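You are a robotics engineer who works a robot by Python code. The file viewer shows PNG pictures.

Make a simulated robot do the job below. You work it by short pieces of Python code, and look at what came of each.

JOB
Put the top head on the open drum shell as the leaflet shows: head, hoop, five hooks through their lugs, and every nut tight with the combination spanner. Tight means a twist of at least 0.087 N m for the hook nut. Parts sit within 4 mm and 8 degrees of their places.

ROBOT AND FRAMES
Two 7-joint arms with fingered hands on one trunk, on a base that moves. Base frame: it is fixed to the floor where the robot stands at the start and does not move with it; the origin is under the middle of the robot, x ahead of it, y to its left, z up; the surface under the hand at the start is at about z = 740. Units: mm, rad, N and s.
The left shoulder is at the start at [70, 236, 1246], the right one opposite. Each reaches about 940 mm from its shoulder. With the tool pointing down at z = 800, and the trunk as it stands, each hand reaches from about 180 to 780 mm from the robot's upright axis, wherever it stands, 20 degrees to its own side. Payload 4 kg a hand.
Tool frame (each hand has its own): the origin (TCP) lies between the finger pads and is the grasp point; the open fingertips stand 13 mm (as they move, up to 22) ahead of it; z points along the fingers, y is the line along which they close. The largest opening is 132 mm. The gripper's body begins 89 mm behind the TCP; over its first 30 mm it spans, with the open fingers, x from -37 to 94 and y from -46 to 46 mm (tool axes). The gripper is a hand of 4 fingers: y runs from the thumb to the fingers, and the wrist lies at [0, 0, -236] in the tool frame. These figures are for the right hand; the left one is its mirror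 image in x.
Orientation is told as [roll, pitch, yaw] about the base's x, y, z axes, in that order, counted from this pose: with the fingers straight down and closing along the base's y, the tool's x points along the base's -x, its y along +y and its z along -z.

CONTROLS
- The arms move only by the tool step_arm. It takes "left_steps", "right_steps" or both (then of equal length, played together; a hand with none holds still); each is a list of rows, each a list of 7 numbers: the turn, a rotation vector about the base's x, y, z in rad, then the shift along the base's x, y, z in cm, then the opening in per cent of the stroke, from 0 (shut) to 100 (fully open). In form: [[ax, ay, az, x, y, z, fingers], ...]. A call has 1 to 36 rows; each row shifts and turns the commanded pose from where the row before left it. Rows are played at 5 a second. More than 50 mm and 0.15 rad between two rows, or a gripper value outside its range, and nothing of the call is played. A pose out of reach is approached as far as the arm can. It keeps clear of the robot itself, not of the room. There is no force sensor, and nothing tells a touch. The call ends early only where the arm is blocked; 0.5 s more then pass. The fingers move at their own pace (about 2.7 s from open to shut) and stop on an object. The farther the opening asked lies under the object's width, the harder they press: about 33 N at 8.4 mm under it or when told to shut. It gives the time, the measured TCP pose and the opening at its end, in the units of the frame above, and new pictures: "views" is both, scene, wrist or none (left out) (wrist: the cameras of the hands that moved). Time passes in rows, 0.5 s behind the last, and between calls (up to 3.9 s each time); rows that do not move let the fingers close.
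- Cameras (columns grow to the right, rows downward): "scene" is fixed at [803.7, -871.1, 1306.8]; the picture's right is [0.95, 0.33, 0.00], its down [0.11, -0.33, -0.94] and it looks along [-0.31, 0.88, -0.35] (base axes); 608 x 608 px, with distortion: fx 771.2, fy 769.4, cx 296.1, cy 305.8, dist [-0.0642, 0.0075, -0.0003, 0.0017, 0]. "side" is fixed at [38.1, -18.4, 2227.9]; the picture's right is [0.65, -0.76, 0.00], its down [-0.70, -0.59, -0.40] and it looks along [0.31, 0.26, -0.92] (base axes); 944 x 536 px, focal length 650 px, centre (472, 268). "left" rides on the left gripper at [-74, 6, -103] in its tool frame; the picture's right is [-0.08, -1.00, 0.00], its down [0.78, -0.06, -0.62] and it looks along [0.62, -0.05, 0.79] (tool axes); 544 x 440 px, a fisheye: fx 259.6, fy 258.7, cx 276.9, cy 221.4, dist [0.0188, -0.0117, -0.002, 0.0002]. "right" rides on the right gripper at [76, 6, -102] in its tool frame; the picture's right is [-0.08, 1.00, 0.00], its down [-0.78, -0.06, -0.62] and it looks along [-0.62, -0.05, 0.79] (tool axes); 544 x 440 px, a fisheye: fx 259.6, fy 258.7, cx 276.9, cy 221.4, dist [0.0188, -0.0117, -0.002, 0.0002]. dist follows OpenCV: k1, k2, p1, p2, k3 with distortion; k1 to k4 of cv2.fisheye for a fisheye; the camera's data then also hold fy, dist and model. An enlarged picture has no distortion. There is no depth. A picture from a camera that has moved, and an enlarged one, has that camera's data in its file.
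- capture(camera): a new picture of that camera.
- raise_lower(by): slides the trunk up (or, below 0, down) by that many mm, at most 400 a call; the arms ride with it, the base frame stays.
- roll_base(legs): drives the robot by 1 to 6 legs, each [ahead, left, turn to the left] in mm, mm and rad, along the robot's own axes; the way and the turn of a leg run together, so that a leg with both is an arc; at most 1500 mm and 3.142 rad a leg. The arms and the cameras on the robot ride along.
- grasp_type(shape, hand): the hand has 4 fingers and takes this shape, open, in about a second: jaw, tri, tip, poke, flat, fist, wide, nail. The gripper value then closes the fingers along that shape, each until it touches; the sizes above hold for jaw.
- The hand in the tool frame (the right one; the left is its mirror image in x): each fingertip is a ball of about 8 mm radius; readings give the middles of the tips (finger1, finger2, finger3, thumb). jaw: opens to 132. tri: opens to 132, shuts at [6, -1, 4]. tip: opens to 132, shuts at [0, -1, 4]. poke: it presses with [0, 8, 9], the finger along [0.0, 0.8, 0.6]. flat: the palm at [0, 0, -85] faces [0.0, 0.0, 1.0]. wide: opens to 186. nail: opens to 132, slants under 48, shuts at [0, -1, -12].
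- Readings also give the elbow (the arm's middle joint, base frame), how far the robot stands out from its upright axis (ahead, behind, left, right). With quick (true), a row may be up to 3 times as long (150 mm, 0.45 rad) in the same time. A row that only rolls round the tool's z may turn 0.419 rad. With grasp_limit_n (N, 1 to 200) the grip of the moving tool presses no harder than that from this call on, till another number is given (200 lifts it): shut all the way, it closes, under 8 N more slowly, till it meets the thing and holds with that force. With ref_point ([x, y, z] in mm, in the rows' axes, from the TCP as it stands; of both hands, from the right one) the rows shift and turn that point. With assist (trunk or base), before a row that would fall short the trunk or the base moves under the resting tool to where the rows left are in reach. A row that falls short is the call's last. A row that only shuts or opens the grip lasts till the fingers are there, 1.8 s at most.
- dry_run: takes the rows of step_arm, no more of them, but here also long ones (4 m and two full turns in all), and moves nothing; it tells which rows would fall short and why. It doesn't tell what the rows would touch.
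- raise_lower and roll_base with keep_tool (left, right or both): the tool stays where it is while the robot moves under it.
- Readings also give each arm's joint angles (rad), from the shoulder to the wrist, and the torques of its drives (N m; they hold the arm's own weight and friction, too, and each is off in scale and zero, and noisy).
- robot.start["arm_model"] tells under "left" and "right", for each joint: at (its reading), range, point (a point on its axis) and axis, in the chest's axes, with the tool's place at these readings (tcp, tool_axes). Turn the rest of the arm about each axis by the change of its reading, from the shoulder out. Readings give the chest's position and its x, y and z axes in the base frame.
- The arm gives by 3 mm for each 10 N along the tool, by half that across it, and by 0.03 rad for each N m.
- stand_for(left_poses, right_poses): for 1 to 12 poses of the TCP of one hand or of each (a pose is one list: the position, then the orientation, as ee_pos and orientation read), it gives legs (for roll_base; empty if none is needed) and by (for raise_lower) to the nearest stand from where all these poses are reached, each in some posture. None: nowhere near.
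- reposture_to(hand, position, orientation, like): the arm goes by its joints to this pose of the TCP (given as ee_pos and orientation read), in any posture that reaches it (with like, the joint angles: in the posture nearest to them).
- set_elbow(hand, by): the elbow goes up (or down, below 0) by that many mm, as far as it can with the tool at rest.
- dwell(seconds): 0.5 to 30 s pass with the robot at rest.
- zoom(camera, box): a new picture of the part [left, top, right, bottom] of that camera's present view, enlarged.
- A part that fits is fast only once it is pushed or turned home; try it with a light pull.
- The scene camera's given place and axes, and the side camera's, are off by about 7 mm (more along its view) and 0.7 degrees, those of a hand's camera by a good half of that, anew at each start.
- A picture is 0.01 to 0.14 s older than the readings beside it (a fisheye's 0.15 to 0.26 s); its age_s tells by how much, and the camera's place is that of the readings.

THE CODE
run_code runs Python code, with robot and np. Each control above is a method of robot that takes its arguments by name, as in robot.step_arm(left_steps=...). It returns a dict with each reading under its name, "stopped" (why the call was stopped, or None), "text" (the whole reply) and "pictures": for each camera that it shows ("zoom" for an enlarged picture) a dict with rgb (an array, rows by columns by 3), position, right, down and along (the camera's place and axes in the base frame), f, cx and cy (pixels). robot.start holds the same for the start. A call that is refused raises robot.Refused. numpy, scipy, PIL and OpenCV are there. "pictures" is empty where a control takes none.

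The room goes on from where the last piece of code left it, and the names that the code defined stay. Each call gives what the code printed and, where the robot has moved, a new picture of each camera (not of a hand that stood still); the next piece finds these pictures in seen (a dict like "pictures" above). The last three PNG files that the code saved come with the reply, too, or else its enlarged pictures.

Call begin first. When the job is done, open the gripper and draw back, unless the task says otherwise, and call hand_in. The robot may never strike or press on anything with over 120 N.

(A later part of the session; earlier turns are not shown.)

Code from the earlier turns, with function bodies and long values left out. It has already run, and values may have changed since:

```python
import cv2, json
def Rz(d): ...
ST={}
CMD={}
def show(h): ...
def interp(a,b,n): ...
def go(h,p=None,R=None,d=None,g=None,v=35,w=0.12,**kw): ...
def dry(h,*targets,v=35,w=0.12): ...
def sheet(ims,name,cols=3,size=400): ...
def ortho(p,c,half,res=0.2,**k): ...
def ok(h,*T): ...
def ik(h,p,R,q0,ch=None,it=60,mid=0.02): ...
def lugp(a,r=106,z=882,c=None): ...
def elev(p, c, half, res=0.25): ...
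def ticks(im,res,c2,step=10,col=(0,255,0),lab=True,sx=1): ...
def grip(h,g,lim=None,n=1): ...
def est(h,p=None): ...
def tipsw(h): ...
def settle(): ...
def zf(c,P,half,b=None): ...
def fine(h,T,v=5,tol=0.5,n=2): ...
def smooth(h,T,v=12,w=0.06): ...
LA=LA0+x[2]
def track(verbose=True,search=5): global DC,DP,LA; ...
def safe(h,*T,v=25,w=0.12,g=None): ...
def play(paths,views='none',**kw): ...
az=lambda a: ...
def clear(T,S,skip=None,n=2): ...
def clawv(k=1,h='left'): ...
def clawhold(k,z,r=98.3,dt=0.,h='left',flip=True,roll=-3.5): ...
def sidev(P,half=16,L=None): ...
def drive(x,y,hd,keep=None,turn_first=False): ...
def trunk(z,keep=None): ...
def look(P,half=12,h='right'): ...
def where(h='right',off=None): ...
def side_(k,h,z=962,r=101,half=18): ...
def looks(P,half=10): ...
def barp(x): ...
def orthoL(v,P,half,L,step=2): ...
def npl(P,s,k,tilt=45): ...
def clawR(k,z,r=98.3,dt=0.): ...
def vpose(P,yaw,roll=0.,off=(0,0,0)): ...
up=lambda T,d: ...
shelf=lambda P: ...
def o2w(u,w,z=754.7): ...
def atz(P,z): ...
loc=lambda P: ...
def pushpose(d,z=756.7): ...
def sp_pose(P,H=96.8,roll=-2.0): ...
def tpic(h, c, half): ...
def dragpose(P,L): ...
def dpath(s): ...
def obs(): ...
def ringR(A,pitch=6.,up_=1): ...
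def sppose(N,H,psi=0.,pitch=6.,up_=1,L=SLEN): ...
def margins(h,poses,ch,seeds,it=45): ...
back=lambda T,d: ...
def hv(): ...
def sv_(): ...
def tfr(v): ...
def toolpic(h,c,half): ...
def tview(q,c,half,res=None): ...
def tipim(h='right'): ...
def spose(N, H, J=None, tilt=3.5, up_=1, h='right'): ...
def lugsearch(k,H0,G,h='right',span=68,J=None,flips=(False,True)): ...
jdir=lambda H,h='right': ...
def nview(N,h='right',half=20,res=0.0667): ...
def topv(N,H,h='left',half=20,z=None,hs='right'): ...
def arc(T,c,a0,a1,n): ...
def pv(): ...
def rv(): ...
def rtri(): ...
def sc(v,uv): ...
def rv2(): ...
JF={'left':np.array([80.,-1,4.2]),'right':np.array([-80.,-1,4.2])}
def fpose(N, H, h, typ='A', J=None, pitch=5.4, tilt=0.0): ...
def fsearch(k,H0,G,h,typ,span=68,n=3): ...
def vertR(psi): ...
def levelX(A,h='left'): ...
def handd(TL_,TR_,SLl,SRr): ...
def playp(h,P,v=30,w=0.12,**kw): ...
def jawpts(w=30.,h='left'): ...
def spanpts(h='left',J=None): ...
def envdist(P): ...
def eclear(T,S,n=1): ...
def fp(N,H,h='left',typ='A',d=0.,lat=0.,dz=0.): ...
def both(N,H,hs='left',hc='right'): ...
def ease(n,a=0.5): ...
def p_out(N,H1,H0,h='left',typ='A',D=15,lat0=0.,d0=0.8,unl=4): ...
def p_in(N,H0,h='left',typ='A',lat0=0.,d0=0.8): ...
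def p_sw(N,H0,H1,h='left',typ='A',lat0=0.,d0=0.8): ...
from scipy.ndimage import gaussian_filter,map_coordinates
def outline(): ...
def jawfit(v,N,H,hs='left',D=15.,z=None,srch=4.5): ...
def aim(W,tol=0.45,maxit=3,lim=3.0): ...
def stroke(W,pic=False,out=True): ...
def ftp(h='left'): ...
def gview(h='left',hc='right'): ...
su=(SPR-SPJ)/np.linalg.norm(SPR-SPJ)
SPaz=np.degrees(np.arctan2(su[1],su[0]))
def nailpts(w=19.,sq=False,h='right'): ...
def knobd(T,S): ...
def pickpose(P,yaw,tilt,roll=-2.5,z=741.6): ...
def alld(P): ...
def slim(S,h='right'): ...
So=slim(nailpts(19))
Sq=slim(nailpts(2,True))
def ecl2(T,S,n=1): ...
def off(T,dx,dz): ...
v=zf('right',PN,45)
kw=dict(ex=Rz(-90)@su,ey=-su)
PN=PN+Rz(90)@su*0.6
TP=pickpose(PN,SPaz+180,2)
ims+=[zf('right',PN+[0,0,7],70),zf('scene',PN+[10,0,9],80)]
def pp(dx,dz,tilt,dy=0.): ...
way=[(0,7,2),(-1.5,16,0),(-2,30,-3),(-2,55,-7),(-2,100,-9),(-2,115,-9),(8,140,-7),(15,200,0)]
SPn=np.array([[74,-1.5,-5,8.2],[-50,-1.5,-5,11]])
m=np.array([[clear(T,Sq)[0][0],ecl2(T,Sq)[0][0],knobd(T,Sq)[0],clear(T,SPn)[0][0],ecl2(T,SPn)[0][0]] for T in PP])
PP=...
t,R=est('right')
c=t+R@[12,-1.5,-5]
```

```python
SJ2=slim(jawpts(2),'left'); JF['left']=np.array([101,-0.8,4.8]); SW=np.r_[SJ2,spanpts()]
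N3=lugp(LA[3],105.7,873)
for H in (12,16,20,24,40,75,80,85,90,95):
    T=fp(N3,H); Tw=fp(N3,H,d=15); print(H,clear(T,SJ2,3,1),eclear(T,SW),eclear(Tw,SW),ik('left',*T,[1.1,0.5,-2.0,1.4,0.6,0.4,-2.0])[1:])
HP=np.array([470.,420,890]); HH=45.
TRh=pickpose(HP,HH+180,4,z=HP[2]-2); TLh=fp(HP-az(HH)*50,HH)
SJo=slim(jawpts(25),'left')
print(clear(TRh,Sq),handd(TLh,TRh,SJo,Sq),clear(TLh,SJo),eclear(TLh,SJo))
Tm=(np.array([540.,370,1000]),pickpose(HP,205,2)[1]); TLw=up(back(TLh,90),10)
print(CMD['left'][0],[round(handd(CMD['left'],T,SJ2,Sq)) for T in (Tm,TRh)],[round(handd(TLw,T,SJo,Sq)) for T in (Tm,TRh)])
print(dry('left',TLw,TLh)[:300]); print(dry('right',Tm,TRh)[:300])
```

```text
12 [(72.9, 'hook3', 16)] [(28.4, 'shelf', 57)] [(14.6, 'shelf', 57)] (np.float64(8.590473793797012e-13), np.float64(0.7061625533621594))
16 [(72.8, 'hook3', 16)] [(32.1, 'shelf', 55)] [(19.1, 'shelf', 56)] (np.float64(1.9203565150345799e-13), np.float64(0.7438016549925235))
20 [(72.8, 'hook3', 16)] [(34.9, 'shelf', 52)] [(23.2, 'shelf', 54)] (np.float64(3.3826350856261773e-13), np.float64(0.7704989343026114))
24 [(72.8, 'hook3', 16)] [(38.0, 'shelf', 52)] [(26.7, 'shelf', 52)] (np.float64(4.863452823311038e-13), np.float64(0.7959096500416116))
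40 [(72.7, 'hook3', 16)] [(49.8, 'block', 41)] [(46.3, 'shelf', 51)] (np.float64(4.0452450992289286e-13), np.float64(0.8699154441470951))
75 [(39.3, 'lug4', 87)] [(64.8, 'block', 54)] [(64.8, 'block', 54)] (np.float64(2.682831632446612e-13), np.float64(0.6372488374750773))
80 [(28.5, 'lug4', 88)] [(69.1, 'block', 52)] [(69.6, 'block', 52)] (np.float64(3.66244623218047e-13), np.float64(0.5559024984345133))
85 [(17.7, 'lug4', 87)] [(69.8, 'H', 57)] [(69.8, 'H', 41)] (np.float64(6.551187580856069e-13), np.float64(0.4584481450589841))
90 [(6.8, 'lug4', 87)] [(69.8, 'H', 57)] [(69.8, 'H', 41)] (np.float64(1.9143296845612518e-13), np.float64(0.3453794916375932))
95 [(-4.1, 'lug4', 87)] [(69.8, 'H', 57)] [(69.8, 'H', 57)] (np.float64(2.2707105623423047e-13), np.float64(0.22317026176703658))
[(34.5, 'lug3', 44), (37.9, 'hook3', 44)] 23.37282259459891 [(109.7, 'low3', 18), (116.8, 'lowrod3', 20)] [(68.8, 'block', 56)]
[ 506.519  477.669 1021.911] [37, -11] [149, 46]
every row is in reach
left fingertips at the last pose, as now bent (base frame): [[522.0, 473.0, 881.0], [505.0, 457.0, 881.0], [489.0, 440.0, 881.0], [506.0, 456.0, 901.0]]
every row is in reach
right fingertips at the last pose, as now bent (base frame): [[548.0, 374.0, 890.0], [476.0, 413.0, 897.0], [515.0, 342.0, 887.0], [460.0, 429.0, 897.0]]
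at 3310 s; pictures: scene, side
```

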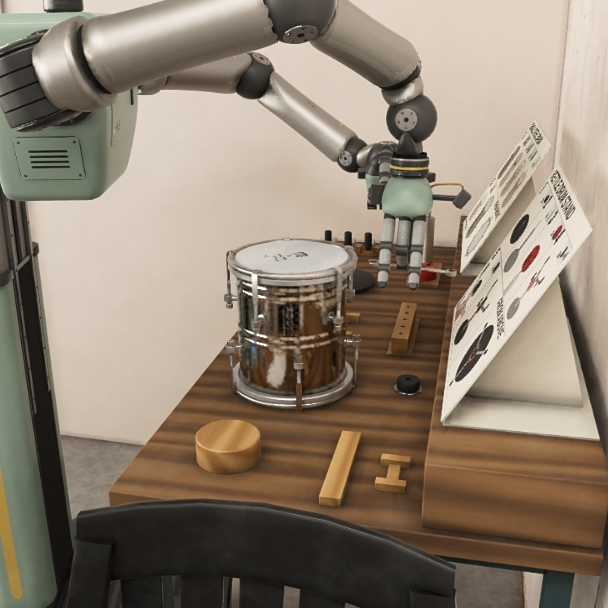

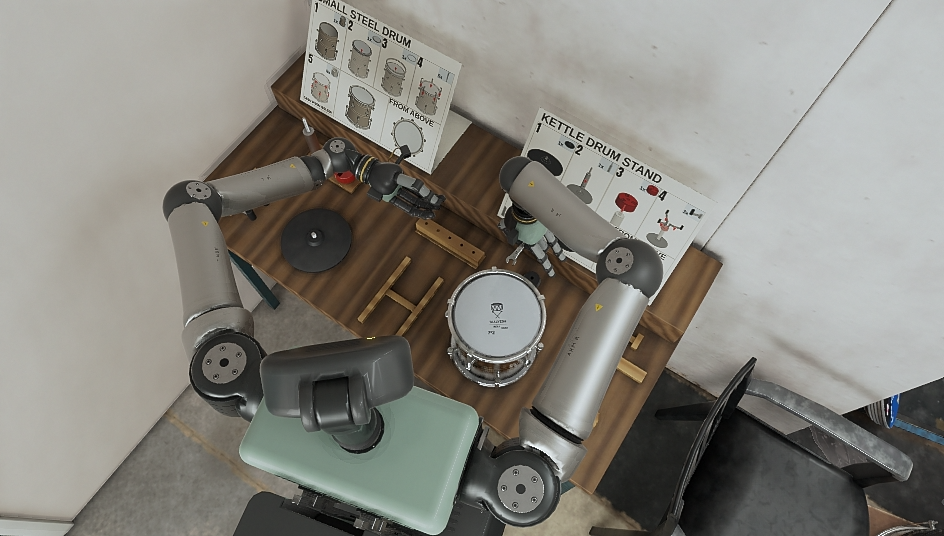

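```python
grip('left',20,lim=7)
safe('left',up(TLw,60),TLw,v=25)
Tm=(np.array([575.,370,945]),pickpose(HP,200,3)[1]); Tm2=(np.array([510.,420,915]),pickpose(HP,220,4)[1])
SRs=np.r_[Sq,SPn]; PP=[]; a=CMD['right']
for b in (Tm,Tm2,TRh): PP+=interp(a,b,8); a=b
m=np.array([[clear(T,SRs)[0][0],eclear(T,SRs)[0][0],handd(CMD['left'],T,SJo,SRs)] for T in PP]); print(m.min(0)); assert m.min()>12
assert ok('right',Tm,Tm2,TRh)
for T in (Tm,Tm2,TRh): smooth('right',T,v=12,w=0.06)
settle(); ftp('right'); show('right'); print(ST['right_elbow'])
t,R=est('right'); c=t+R@[45,-1.5,-3]; ringg=t+R@[74,-1.5,0]
vr=zf('right',c,50); vl=zf('left',c,70)
sheet([ticks(ortho(vr,c+[0,0,1.75],45,0.13,ex=-az(HH),ey=az(HH+90)),0.13,0,5,lab=False),ticks(ortho(vl,c,60,0.17,ex=az(HH+180),ey=(0,0,-1)),0.17,c[2],5)],'a.png',2,700); print(c)
```

```text
[21.5   59.8   44.726]
right w 3.3 fy [ 87.5   7.7  85.4 -14.3] fz [ -0.4 -11.    0.  -12.3] fx [ 22.   -0.6 -23.5  -0.4]
right pos [468.9 420.1 885.7] ori [   2.292    4.068 -135.333] w 3.3 err [-2.186  0.895  0.638] [ 0.195  0.098 -0.318] q [ 1.859 -0.091 -2.107  1.489 -1.038  0.248 -1.974]
[446.4, 149.1, 1326.1]
[500.849 453.21  892.402]
at 3321 s; pictures: scene, right, left, side, a.png
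```

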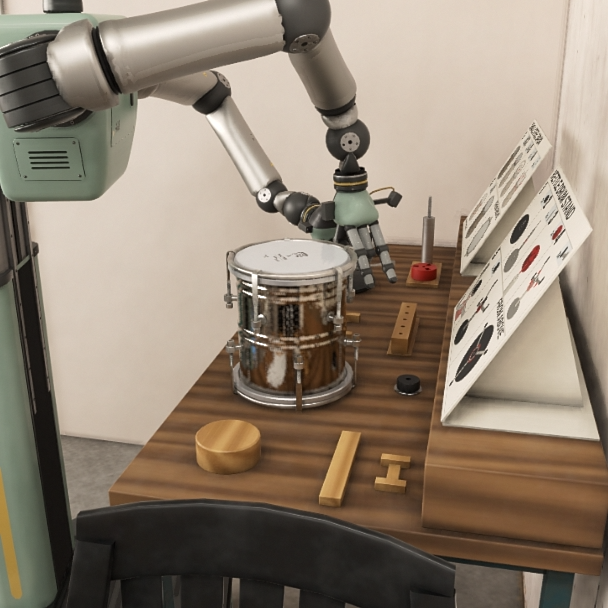

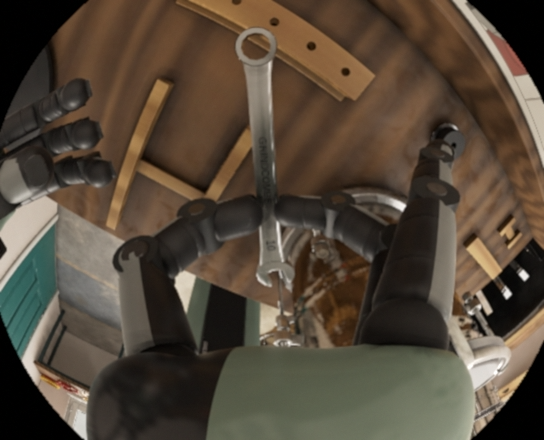

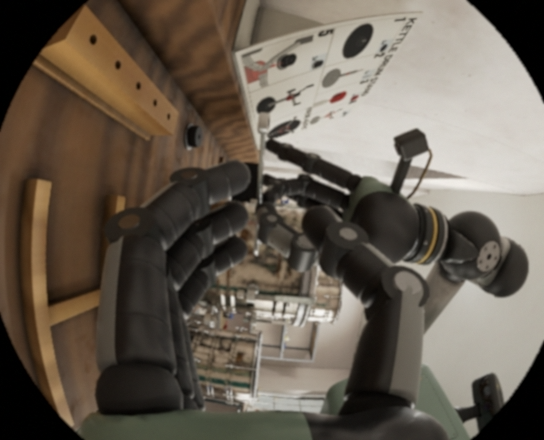

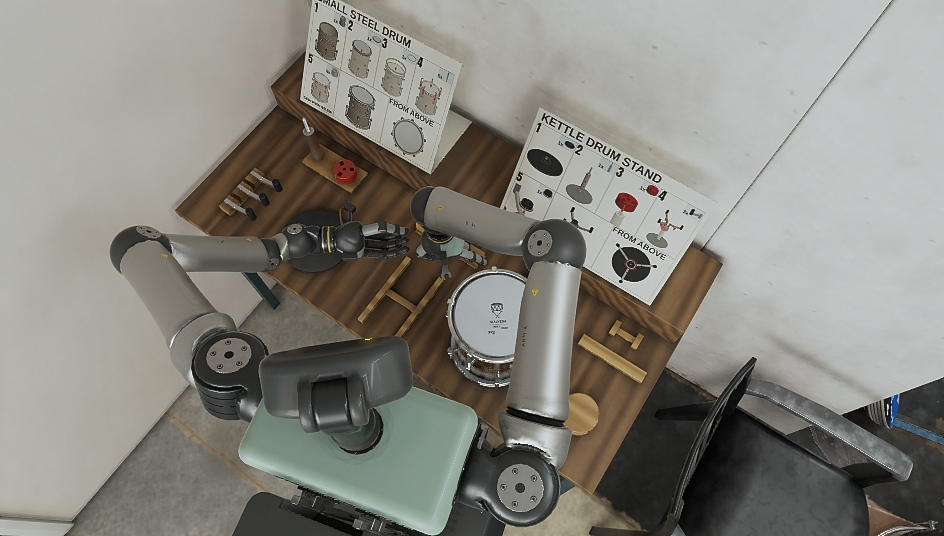

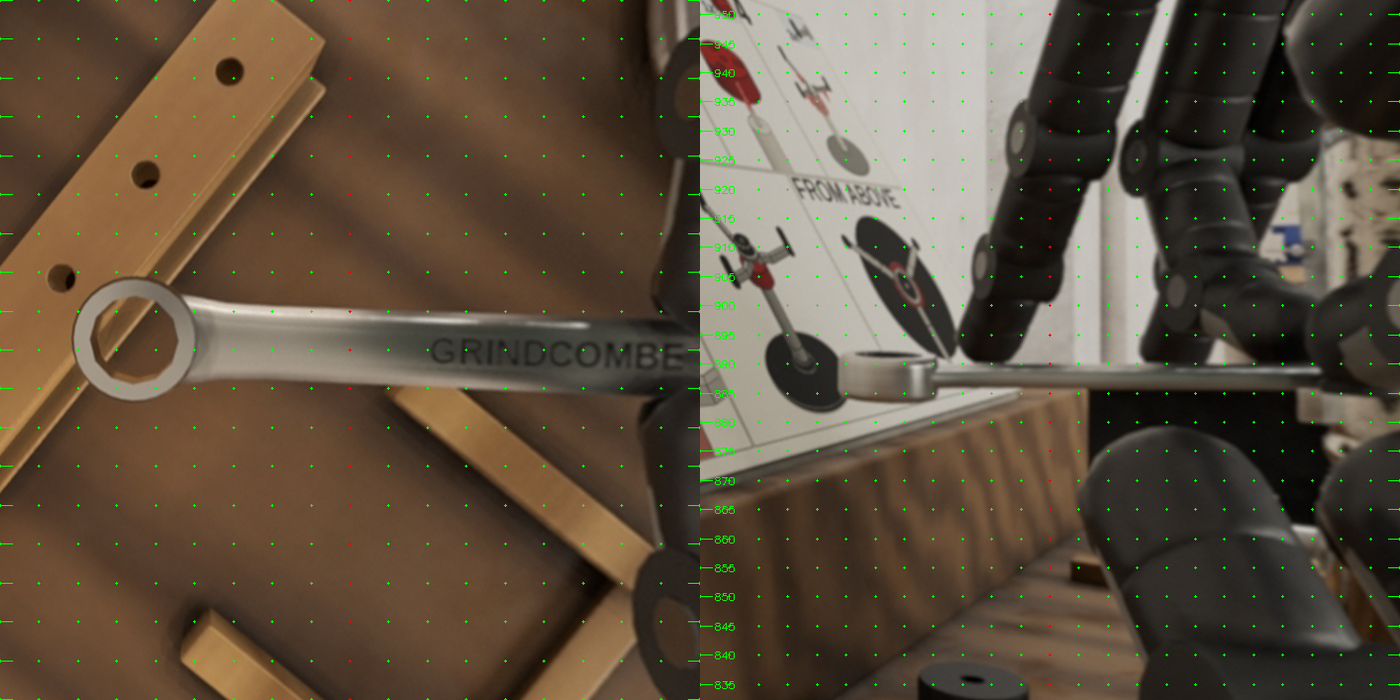

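```python
RG=c+27.8*az(45)-1.5*az(135); RG[2]=887.7; HH=43.0
TLh=fp(RG-az(HH)*124,HH); print(handd(TLh,est('right'),SJo,Sq))
safe('left',back(TLh,60),v=12,w=0.05); go('left',*back(TLh,15),v=8); print(fine('left',TLh,v=4)); grip('left',10,lim=7); settle(); ftp()
def hov():
    t,R=est('left'); c2=t+R@[0,-0.8,4.8]; vr=zf('right',c2,50); vl=zf('left',c2,50)
    return [ticks(ortho(vr,c2,42,0.12,ex=R[:,0],ey=-R[:,2]),0.12,0,5,lab=False),ticks(ortho(vl,c2,42,0.12,ex=R[:,0],ey=R[:,1]),0.12,0,5,lab=False)]
sheet(hov(),'a.png',2,700)
```

```text
24.88967185065248
[-0.945  0.311 -0.982]
left w 13.1 fy [ 15.1  14.4  14.9 -16.4] fz [5.1 4.5 5.5 4.1] fx [-23.4  -0.2  23.   -0.2]
at 3329 s; pictures: scene, left, side, a.png
```

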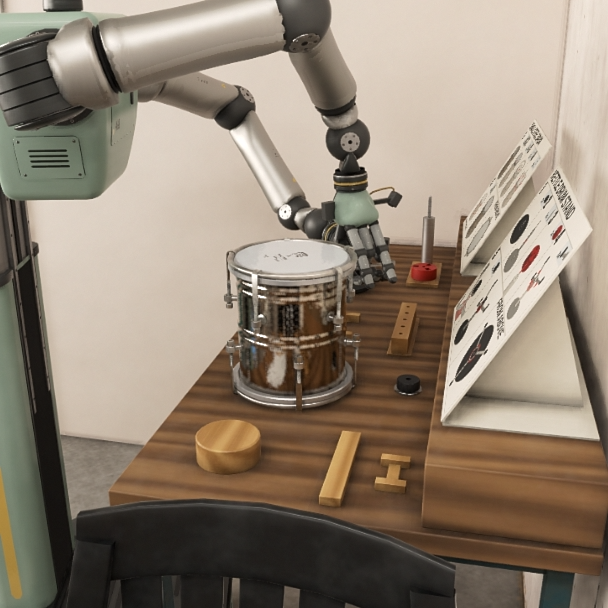

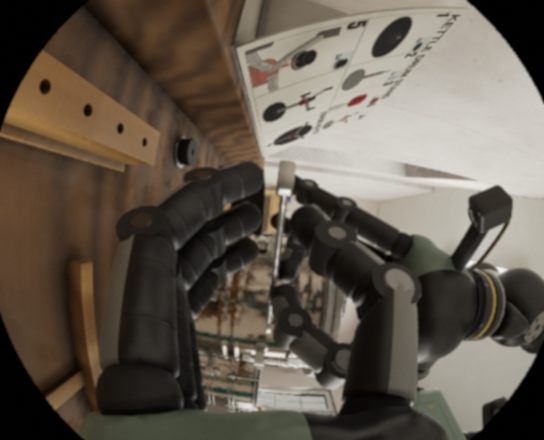

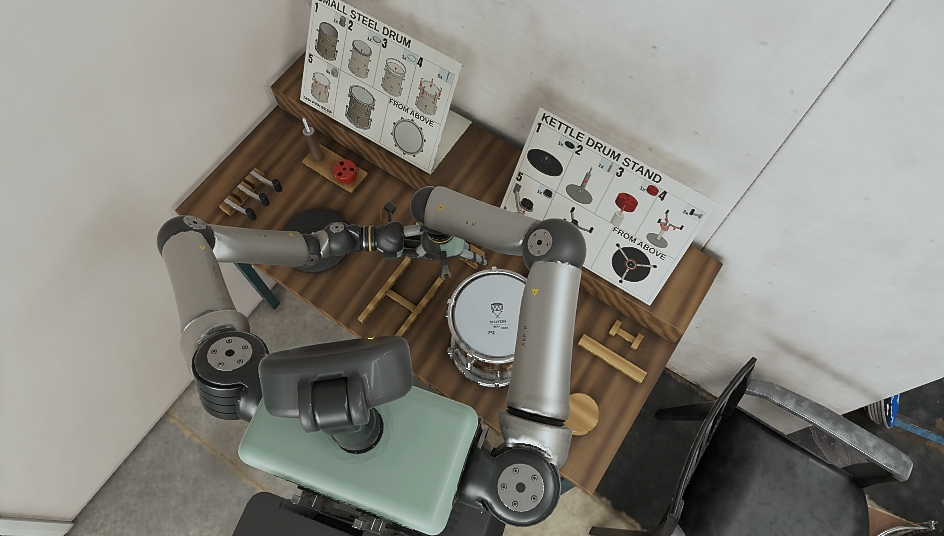

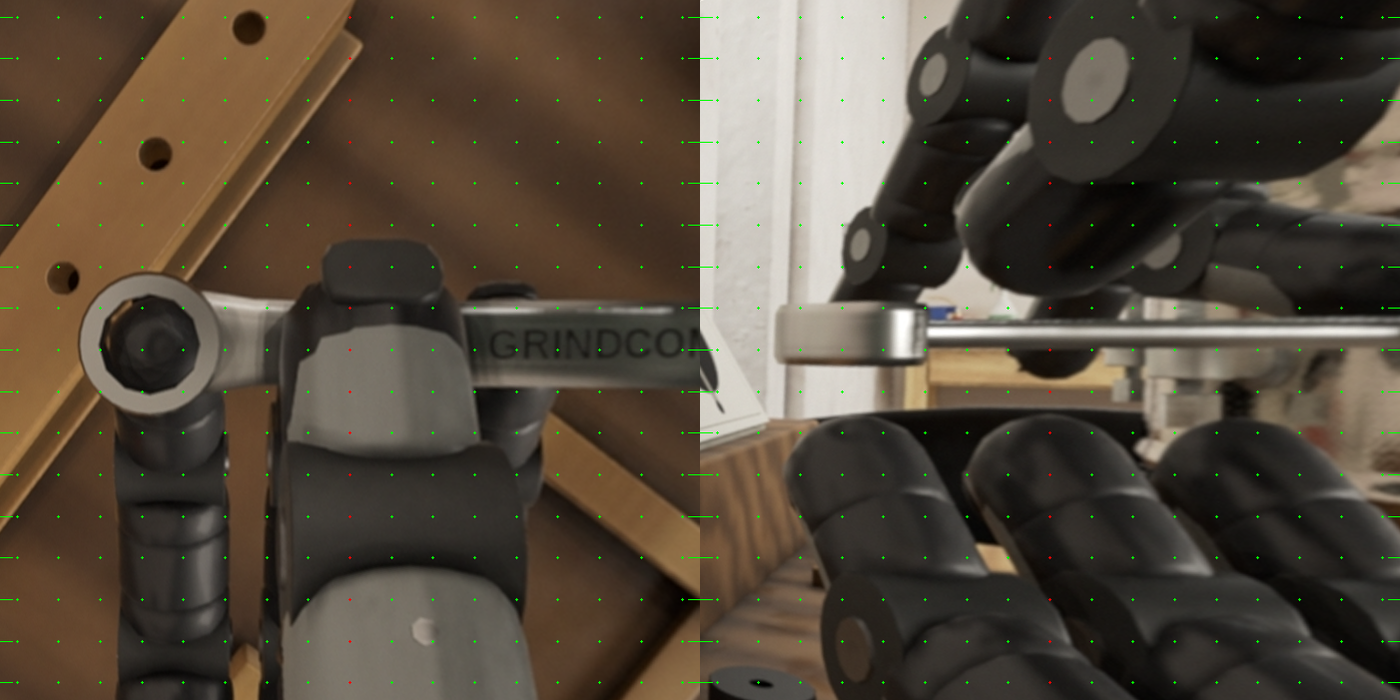

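```python
R=CMD['left'][1]; go('left',d=R@np.array([-1.0,-1.5,0.3]),v=1); settle(); ims=hov()
grip('left',0,7,4); settle(); ftp(); ftp('right'); ims+=hov(); sheet(ims,'a.png',2,600)
```

```text
left w 0.0 fy [ 7.9  7.9  7.6 -9.2] fz [5.2 5.1 4.8 3.7] fx [-22.2  -0.3  23.2   0.3]
right w 2.8 fy [ 87.5   9.4  85.4 -12.9] fz [ -0.4  -9.3   0.  -11.9] fx [ 22.   -0.9 -23.5  -0.1]
at 3332 s; pictures: scene, left, side, a.png
```

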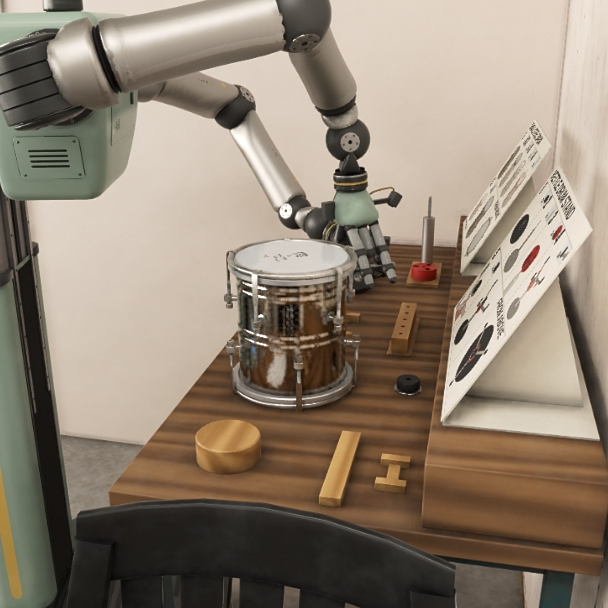

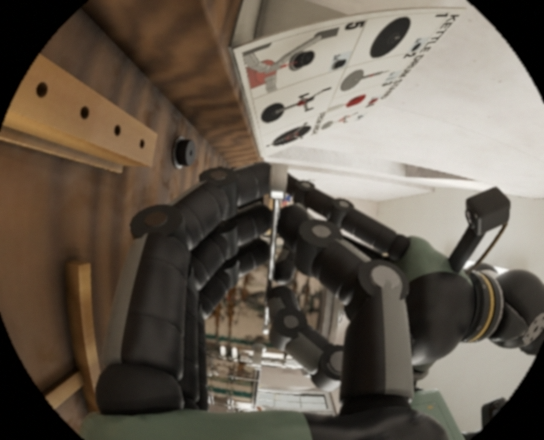

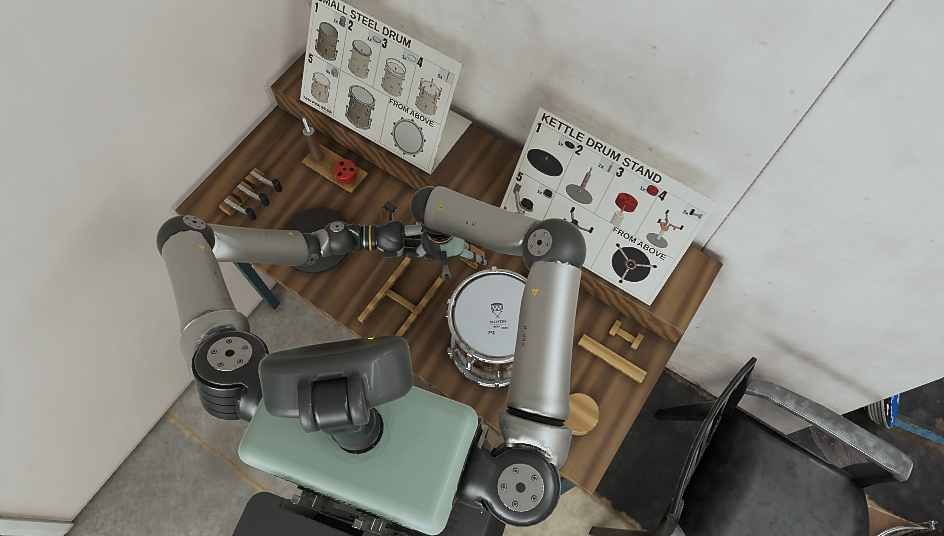

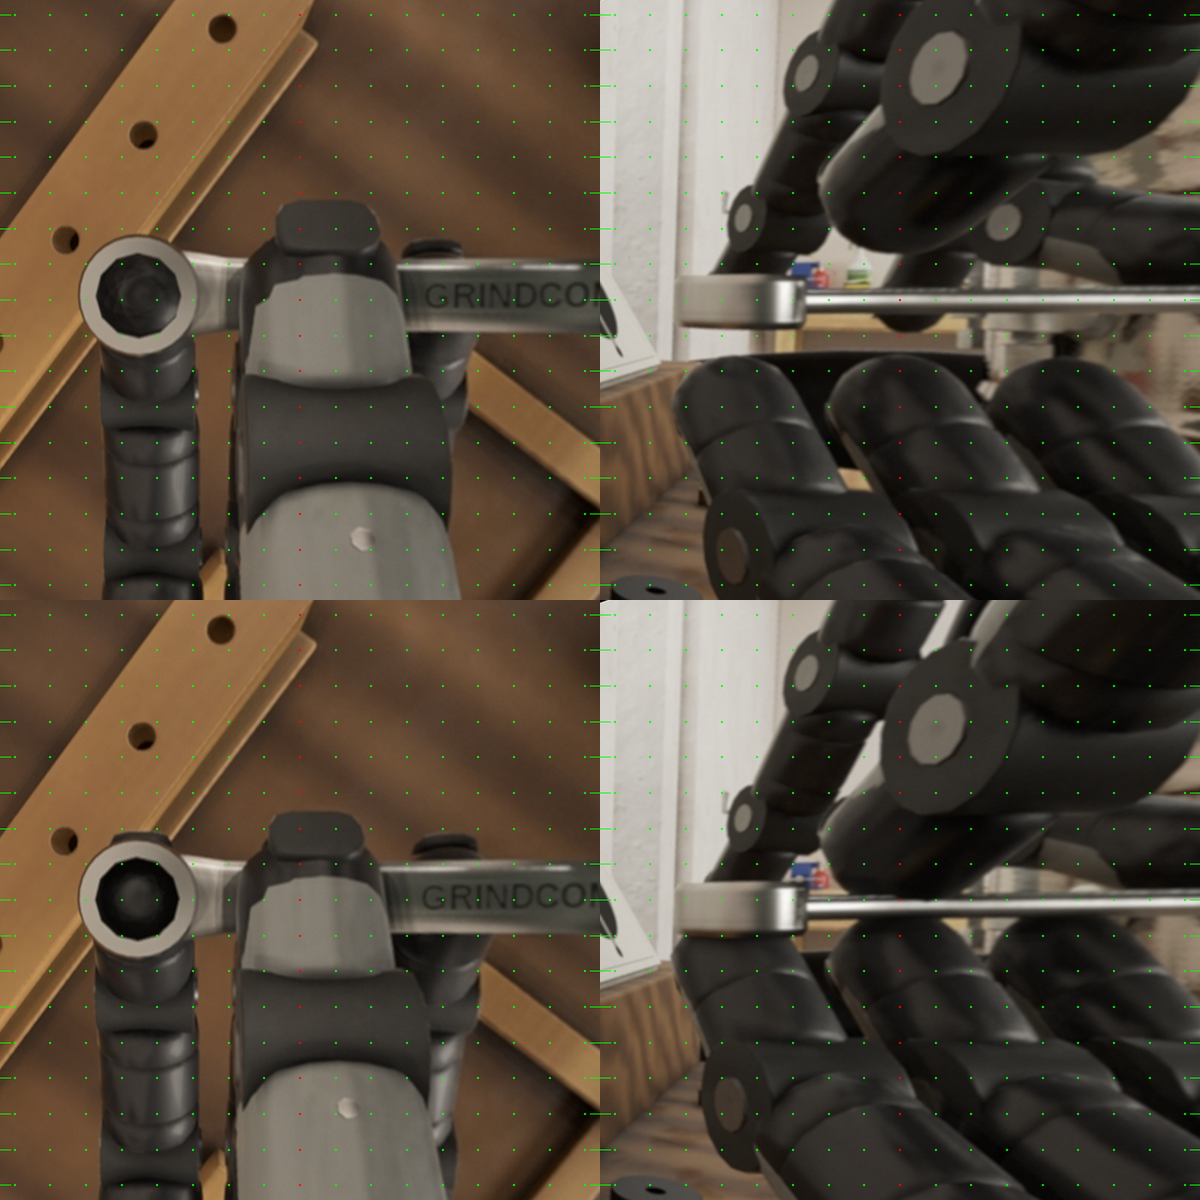

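```python
grip('right',7,n=2); grip('right',14,n=2); settle(); ftp(); ims=hov()
go('right',d=[0,0,20],v=5); go('right',d=[0,0,50],v=15)
# right camera over the jaws
t,R=est('left'); Jw=t+R@JF['left']
Tv=(np.r_[Jw[:2]-az(45)[:2]*30,985.],pickpose(HP,222,0)[1]); print(clear(Tv,So),handd(CMD['left'],Tv,SJ2,So)); safe('right',up(CMD['right'],30),Tv,v=20); settle()
vr=zf('right',Jw,30); vl=zf('left',Jw,25); ftp()
ims+=[ticks(ortho(vr,Jw+[0,0,2.15],21,0.07,ex=R[:,0],ey=az(HH+90)),0.07,0,2,lab=False),ticks(ortho(vl,Jw,21,0.07,ex=R[:,0],ey=R[:,1]),0.07,0,2,lab=False)]
sheet(ims,'a.png',2,600)
```

```text
left w 0.0 fy [ 7.9  7.9  9.2 -9.2] fz [5.2 5.1 5.2 3.7] fx [-22.2  -0.3  23.1   0.3]
[(25.7, 'hook3', 59), (27.6, 'hoop', 44)] 124.70216684134498
left w 0.0 fy [ 7.9  7.9  7.6 -9.2] fz [5.2 5.1 5.3 3.7] fx [-22.2  -0.3  23.3   0.3]
at 3340 s; pictures: scene, right, side, a.png
```

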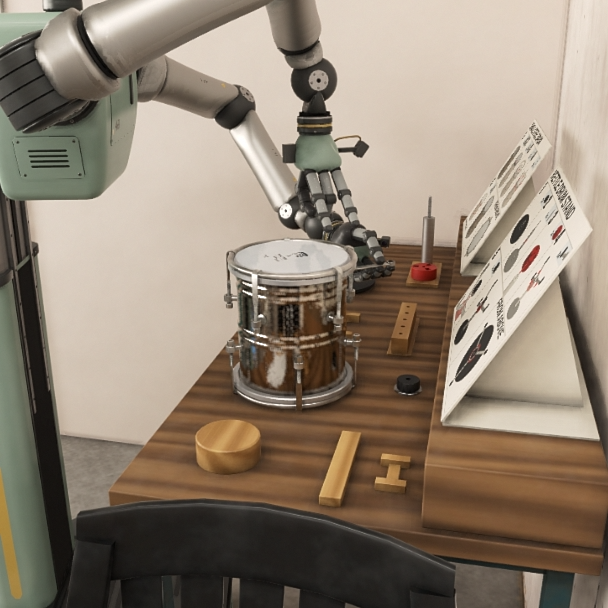

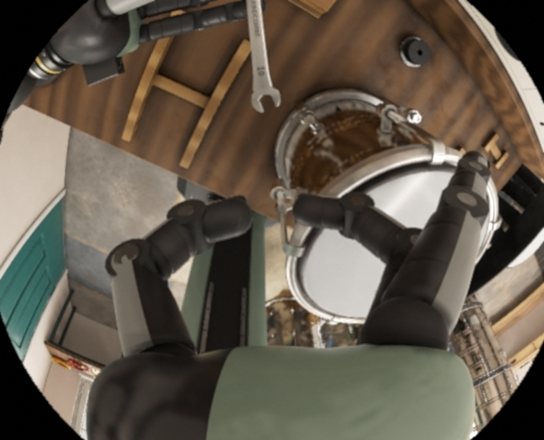

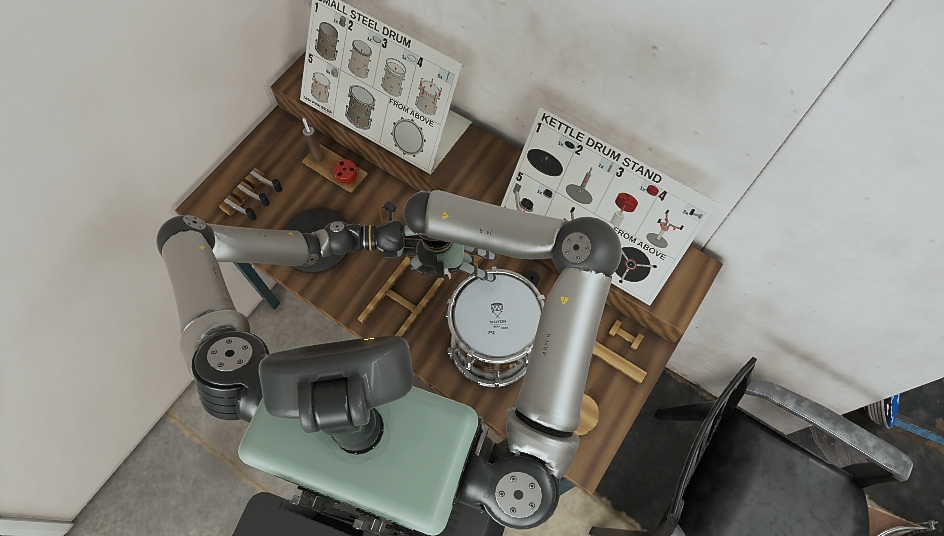

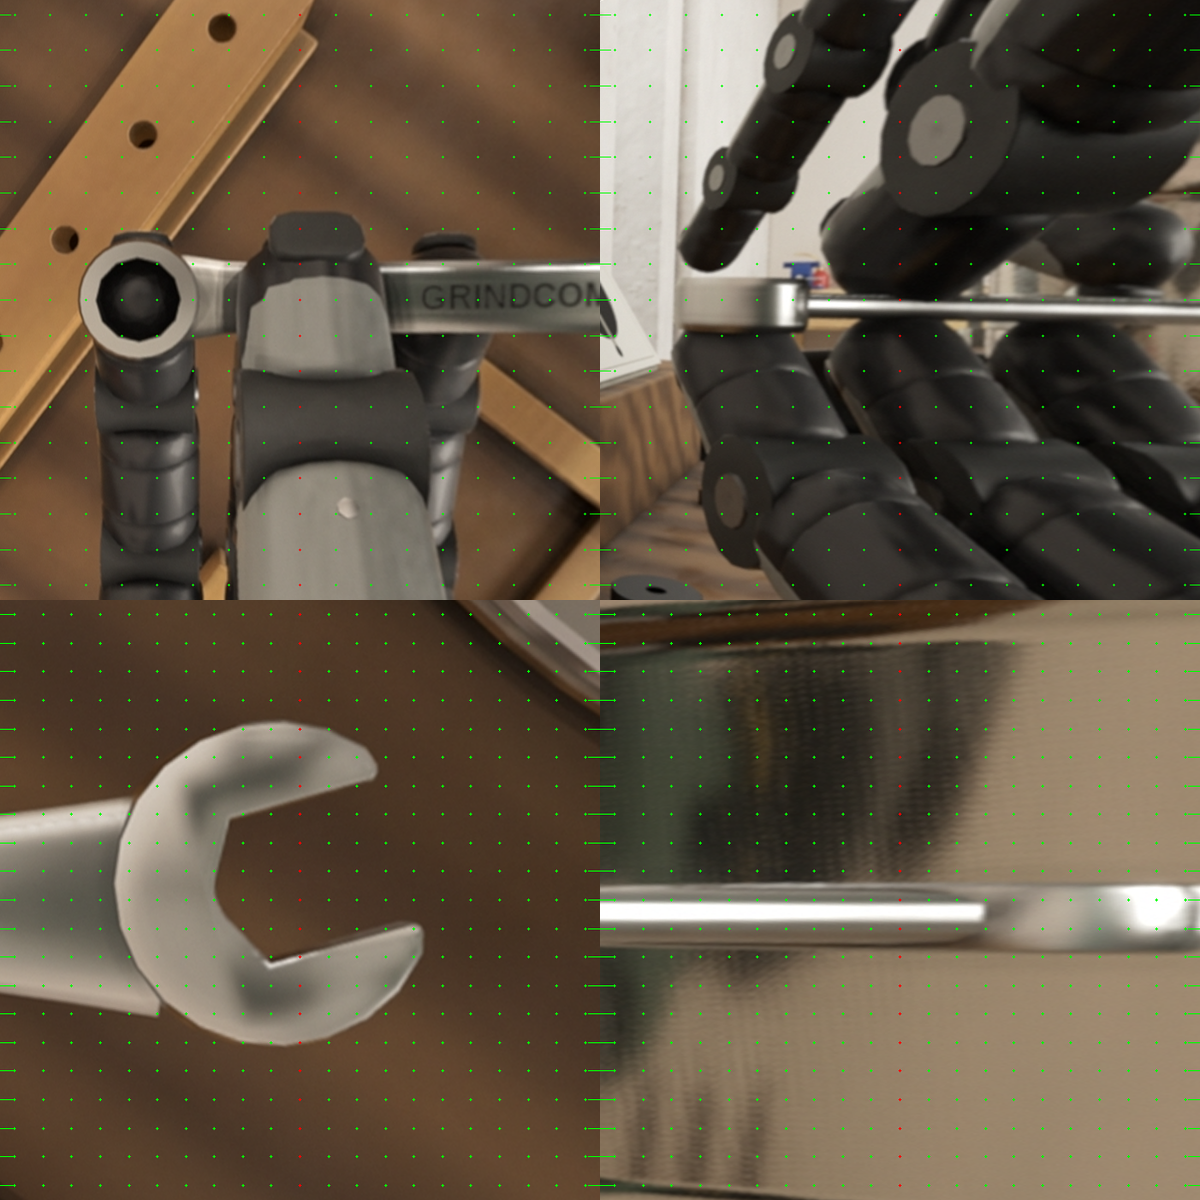

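```python
JF['left']=np.array([101.2,0.4,6.3]); SW=np.r_[SJ2,spanpts()]
N3=lugp(LA[3],105.7,872.6)
Tc=clawhold(3,962,dt=-1.0,h='right',flip=True,roll=-3.0)
safe('right',up(CMD['right'],25),up(Tc,45),v=20)
Ta=fp(N3,50,d=40); PP=interp(CMD['left'],Ta,8); print(min(clear(T,SW,n=1)[0][0] for T in PP),min(handd(T,CMD['right'],SW,So) for T in PP))
safe('left',Ta,v=15); print(fine('right',up(Tc,14),v=8)); settle()
v,im=nview(N3,'left',half=16,res=0.053); print(np.degrees(np.arctan2(*(v['position']-N3)[[1,0]])))
a=clawv(3,'right')
go('left',*fp(N3,25,d=40,dz=-8),v=15,w=0.08); settle(); v,im2=nview(N3,'left',half=16,res=0.053); print(np.degrees(np.arctan2(*(v['position']-N3)[[1,0]])))
sheet([im,im2,a],'a.png',3,600); ftp()
```

```text
18.9 124.66795188299763
[ 0.02  -0.563  0.193]
77.36522009006715
52.888528736772564
left w 0.0 fy [ 7.7  7.9  8.4 -9.2] fz [3.6 5.1 4.4 3.7] fx [-22.9  -0.3  23.2   0.3]
at 3350 s; pictures: scene, right, left, side, a.png
```

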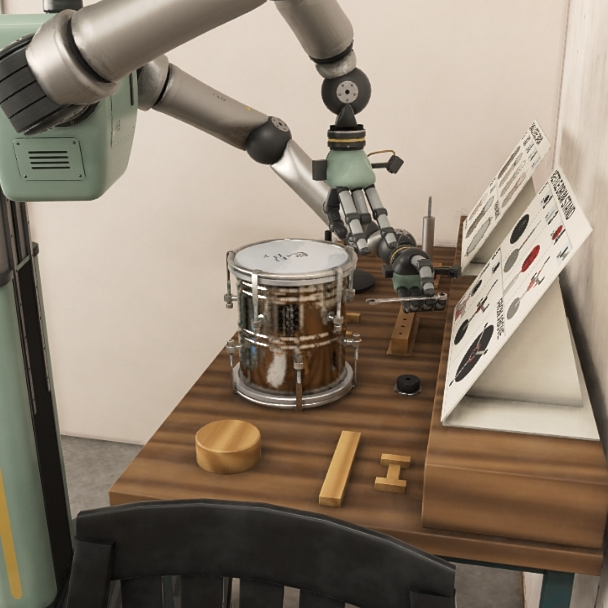

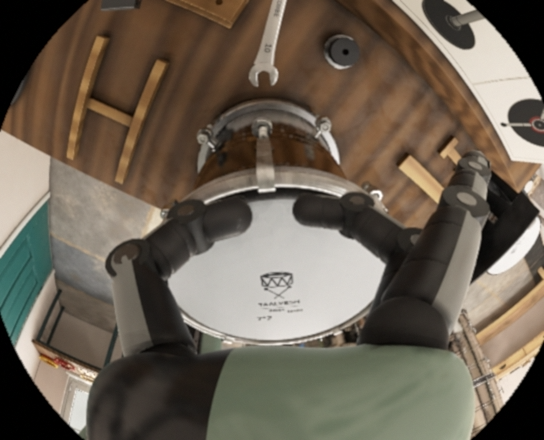

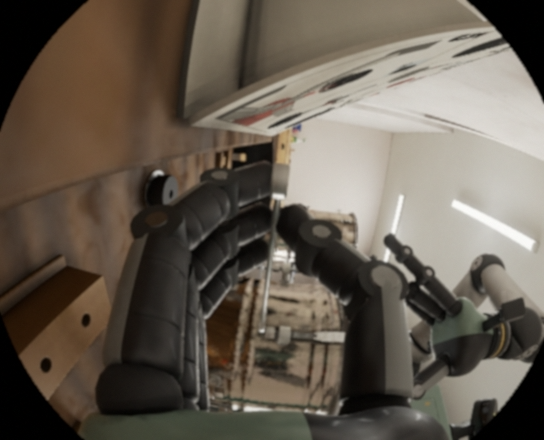

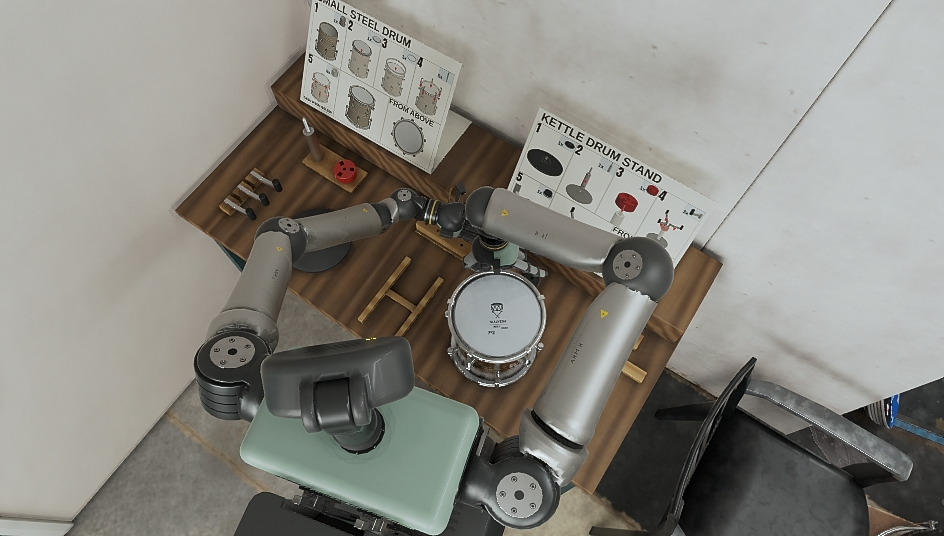

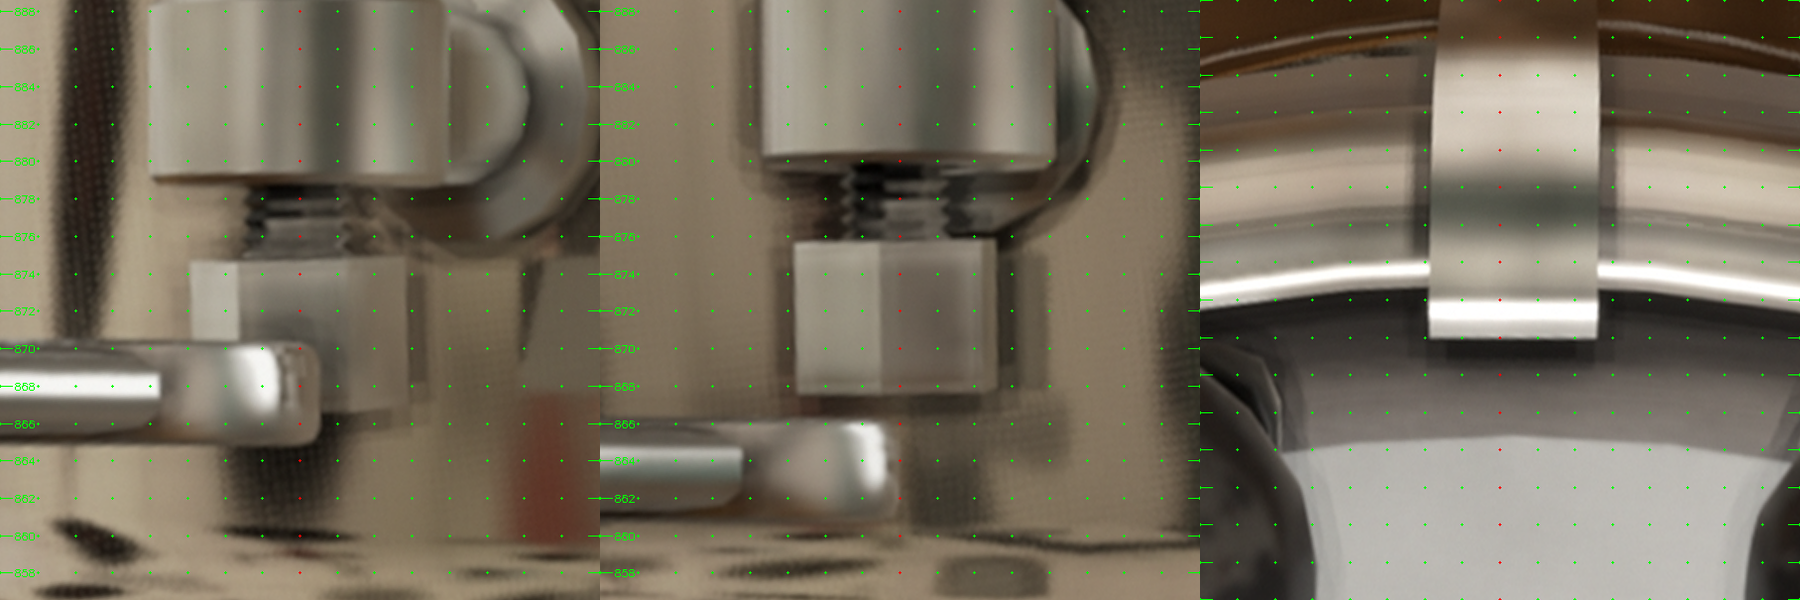

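```python
Tc=clawhold(3,962,dt=-0.7,h='right',flip=True,roll=-3.0); print(fine('right',Tc,v=4)); grip('right',0,lim=7,n=3); settle()
def sidefit(v,N,hs='left',side=-1):
    res=0.05; half=19; c=N+[0,0,2.]; im=elev(v,c,half,res); I=im.astype(float); n=I.shape[0]; c0=(n-1)/2
    gy=np.linalg.norm(np.stack([gaussian_filter(I[...,k],(1.8,5),order=(1,0)) for k in range(3)],-1),axis=-1); gy=np.sqrt(gy)
    X=(np.arange(n)-c0)*res; Z=c[2]-(np.arange(n)-c0)*res
    def prof(m): return gy[:,m].mean(1)
    at=lambda p,z: np.interp(-z,-Z,p)
    zs=np.arange(-3,3,0.05); p=prof(np.abs(X)<6); sc=at(p,879.8+zs)+0.7*at(p,890.2+zs); zl=879.8+zs[sc.argmax()]
    p=prof((X*side>-1)&(X*side<10)); zs=N[2]+np.arange(-7,4,0.05); sc=np.max([at(p,zs+t)+at(p,zs-t)-0.5*(at(p,zs+t+0.7)+at(p,zs-t-0.7)) for t in (2.2,2.3,2.4,2.55)],0); zj=zs[sc.argmax()]
    p=prof((np.abs(X)>3.2)&(np.abs(X)<4.8)); zs=zl-np.arange(0.6,5.2,0.05); zs=zs[zs>zj+2.9]; zn=zs[at(p,zs).argmax()] if len(zs) else np.nan
    im=im.copy()
    for z,col in ((zl,(255,0,0)),(zj+2.3,(0,255,0)),(zj-2.3,(0,255,0)),(zn,(255,255,0))):
        if z==z: y=int(round(c0-(z-c[2])/res)); cv2.line(im,(n-150,y),(n-60,y),col,1); cv2.line(im,(60,y),(120,y),col,1)
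    return dict(zl=zl,zj=zj-zl+879.8,gap=zl-zn,im=im)
def tp(N,H0,th,px,py,h='left',typ='A',o=(0,0,0)):
    ey=jdir(H0,h); ex=Rz(-90)@ey; e2=jdir(H0+th,h); c=N+px*ex+py*ey-(5.2*(Rz(-90)@e2)+6.8*e2)
    return fp(c,H0+th,h,typ,d=-o[1],lat=o[0],dz=o[2]),c
TH=24.
W=dict(N=lugp(LA[3],105.2,871.3),H0=30.2,H1=80.,o=np.zeros(3),hs='left',hc='right',typ='A',n=3,dz=1/6)
def pre(W): return tp(W['N'],W['H0'],TH,6.3,-7.5,W['hs'],W['typ'],W['o'])
def measure(W):
    T,c=pre(W); hs=W['hs']; H=W['H0']+TH; Nn=c+jdir(H,hs)*15
    s=sidefit(zf(hs,W['N']+[0,0,2],24),W['N'],hs,W.get('side',-1))
    f=jawfit(zf(W['hc'],Nn-jdir(H,hs)*6,30),Nn,H,hs,z=s['zj']+2.15+W.get('zc',0.))
    return f,s
T,c_=pre(W); go('left',*fp(c_,W['H0']+TH,d=15),v=10,w=0.08); go('left',*T,v=4); settle()
f,s=measure(W); print({k:round(float(x),2) for k,x in {**f,**s}.items() if k!='im'}); ftp()
sheet([s['im'],f['im'],topv(W['N'],W['H0'],h='right',half=22,hs='left'),clawv(3,'right')],'a.png',2,600)
```

```text
[-0.511 -0.957  0.479]
{'lat': 0.4, 'dep': -1.78, 'ang': 1.5, 's': 2.63, 'zl': 879.45, 'zj': 871.1, 'gap': 3.8}
left w 0.0 fy [ 7.3  6.6  7.7 -9.6] fz [5.1 4.5 6.1 3.7] fx [-22.8   0.   23.5   0.3]
at 3360 s; pictures: scene, right, left, side, a.png
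```

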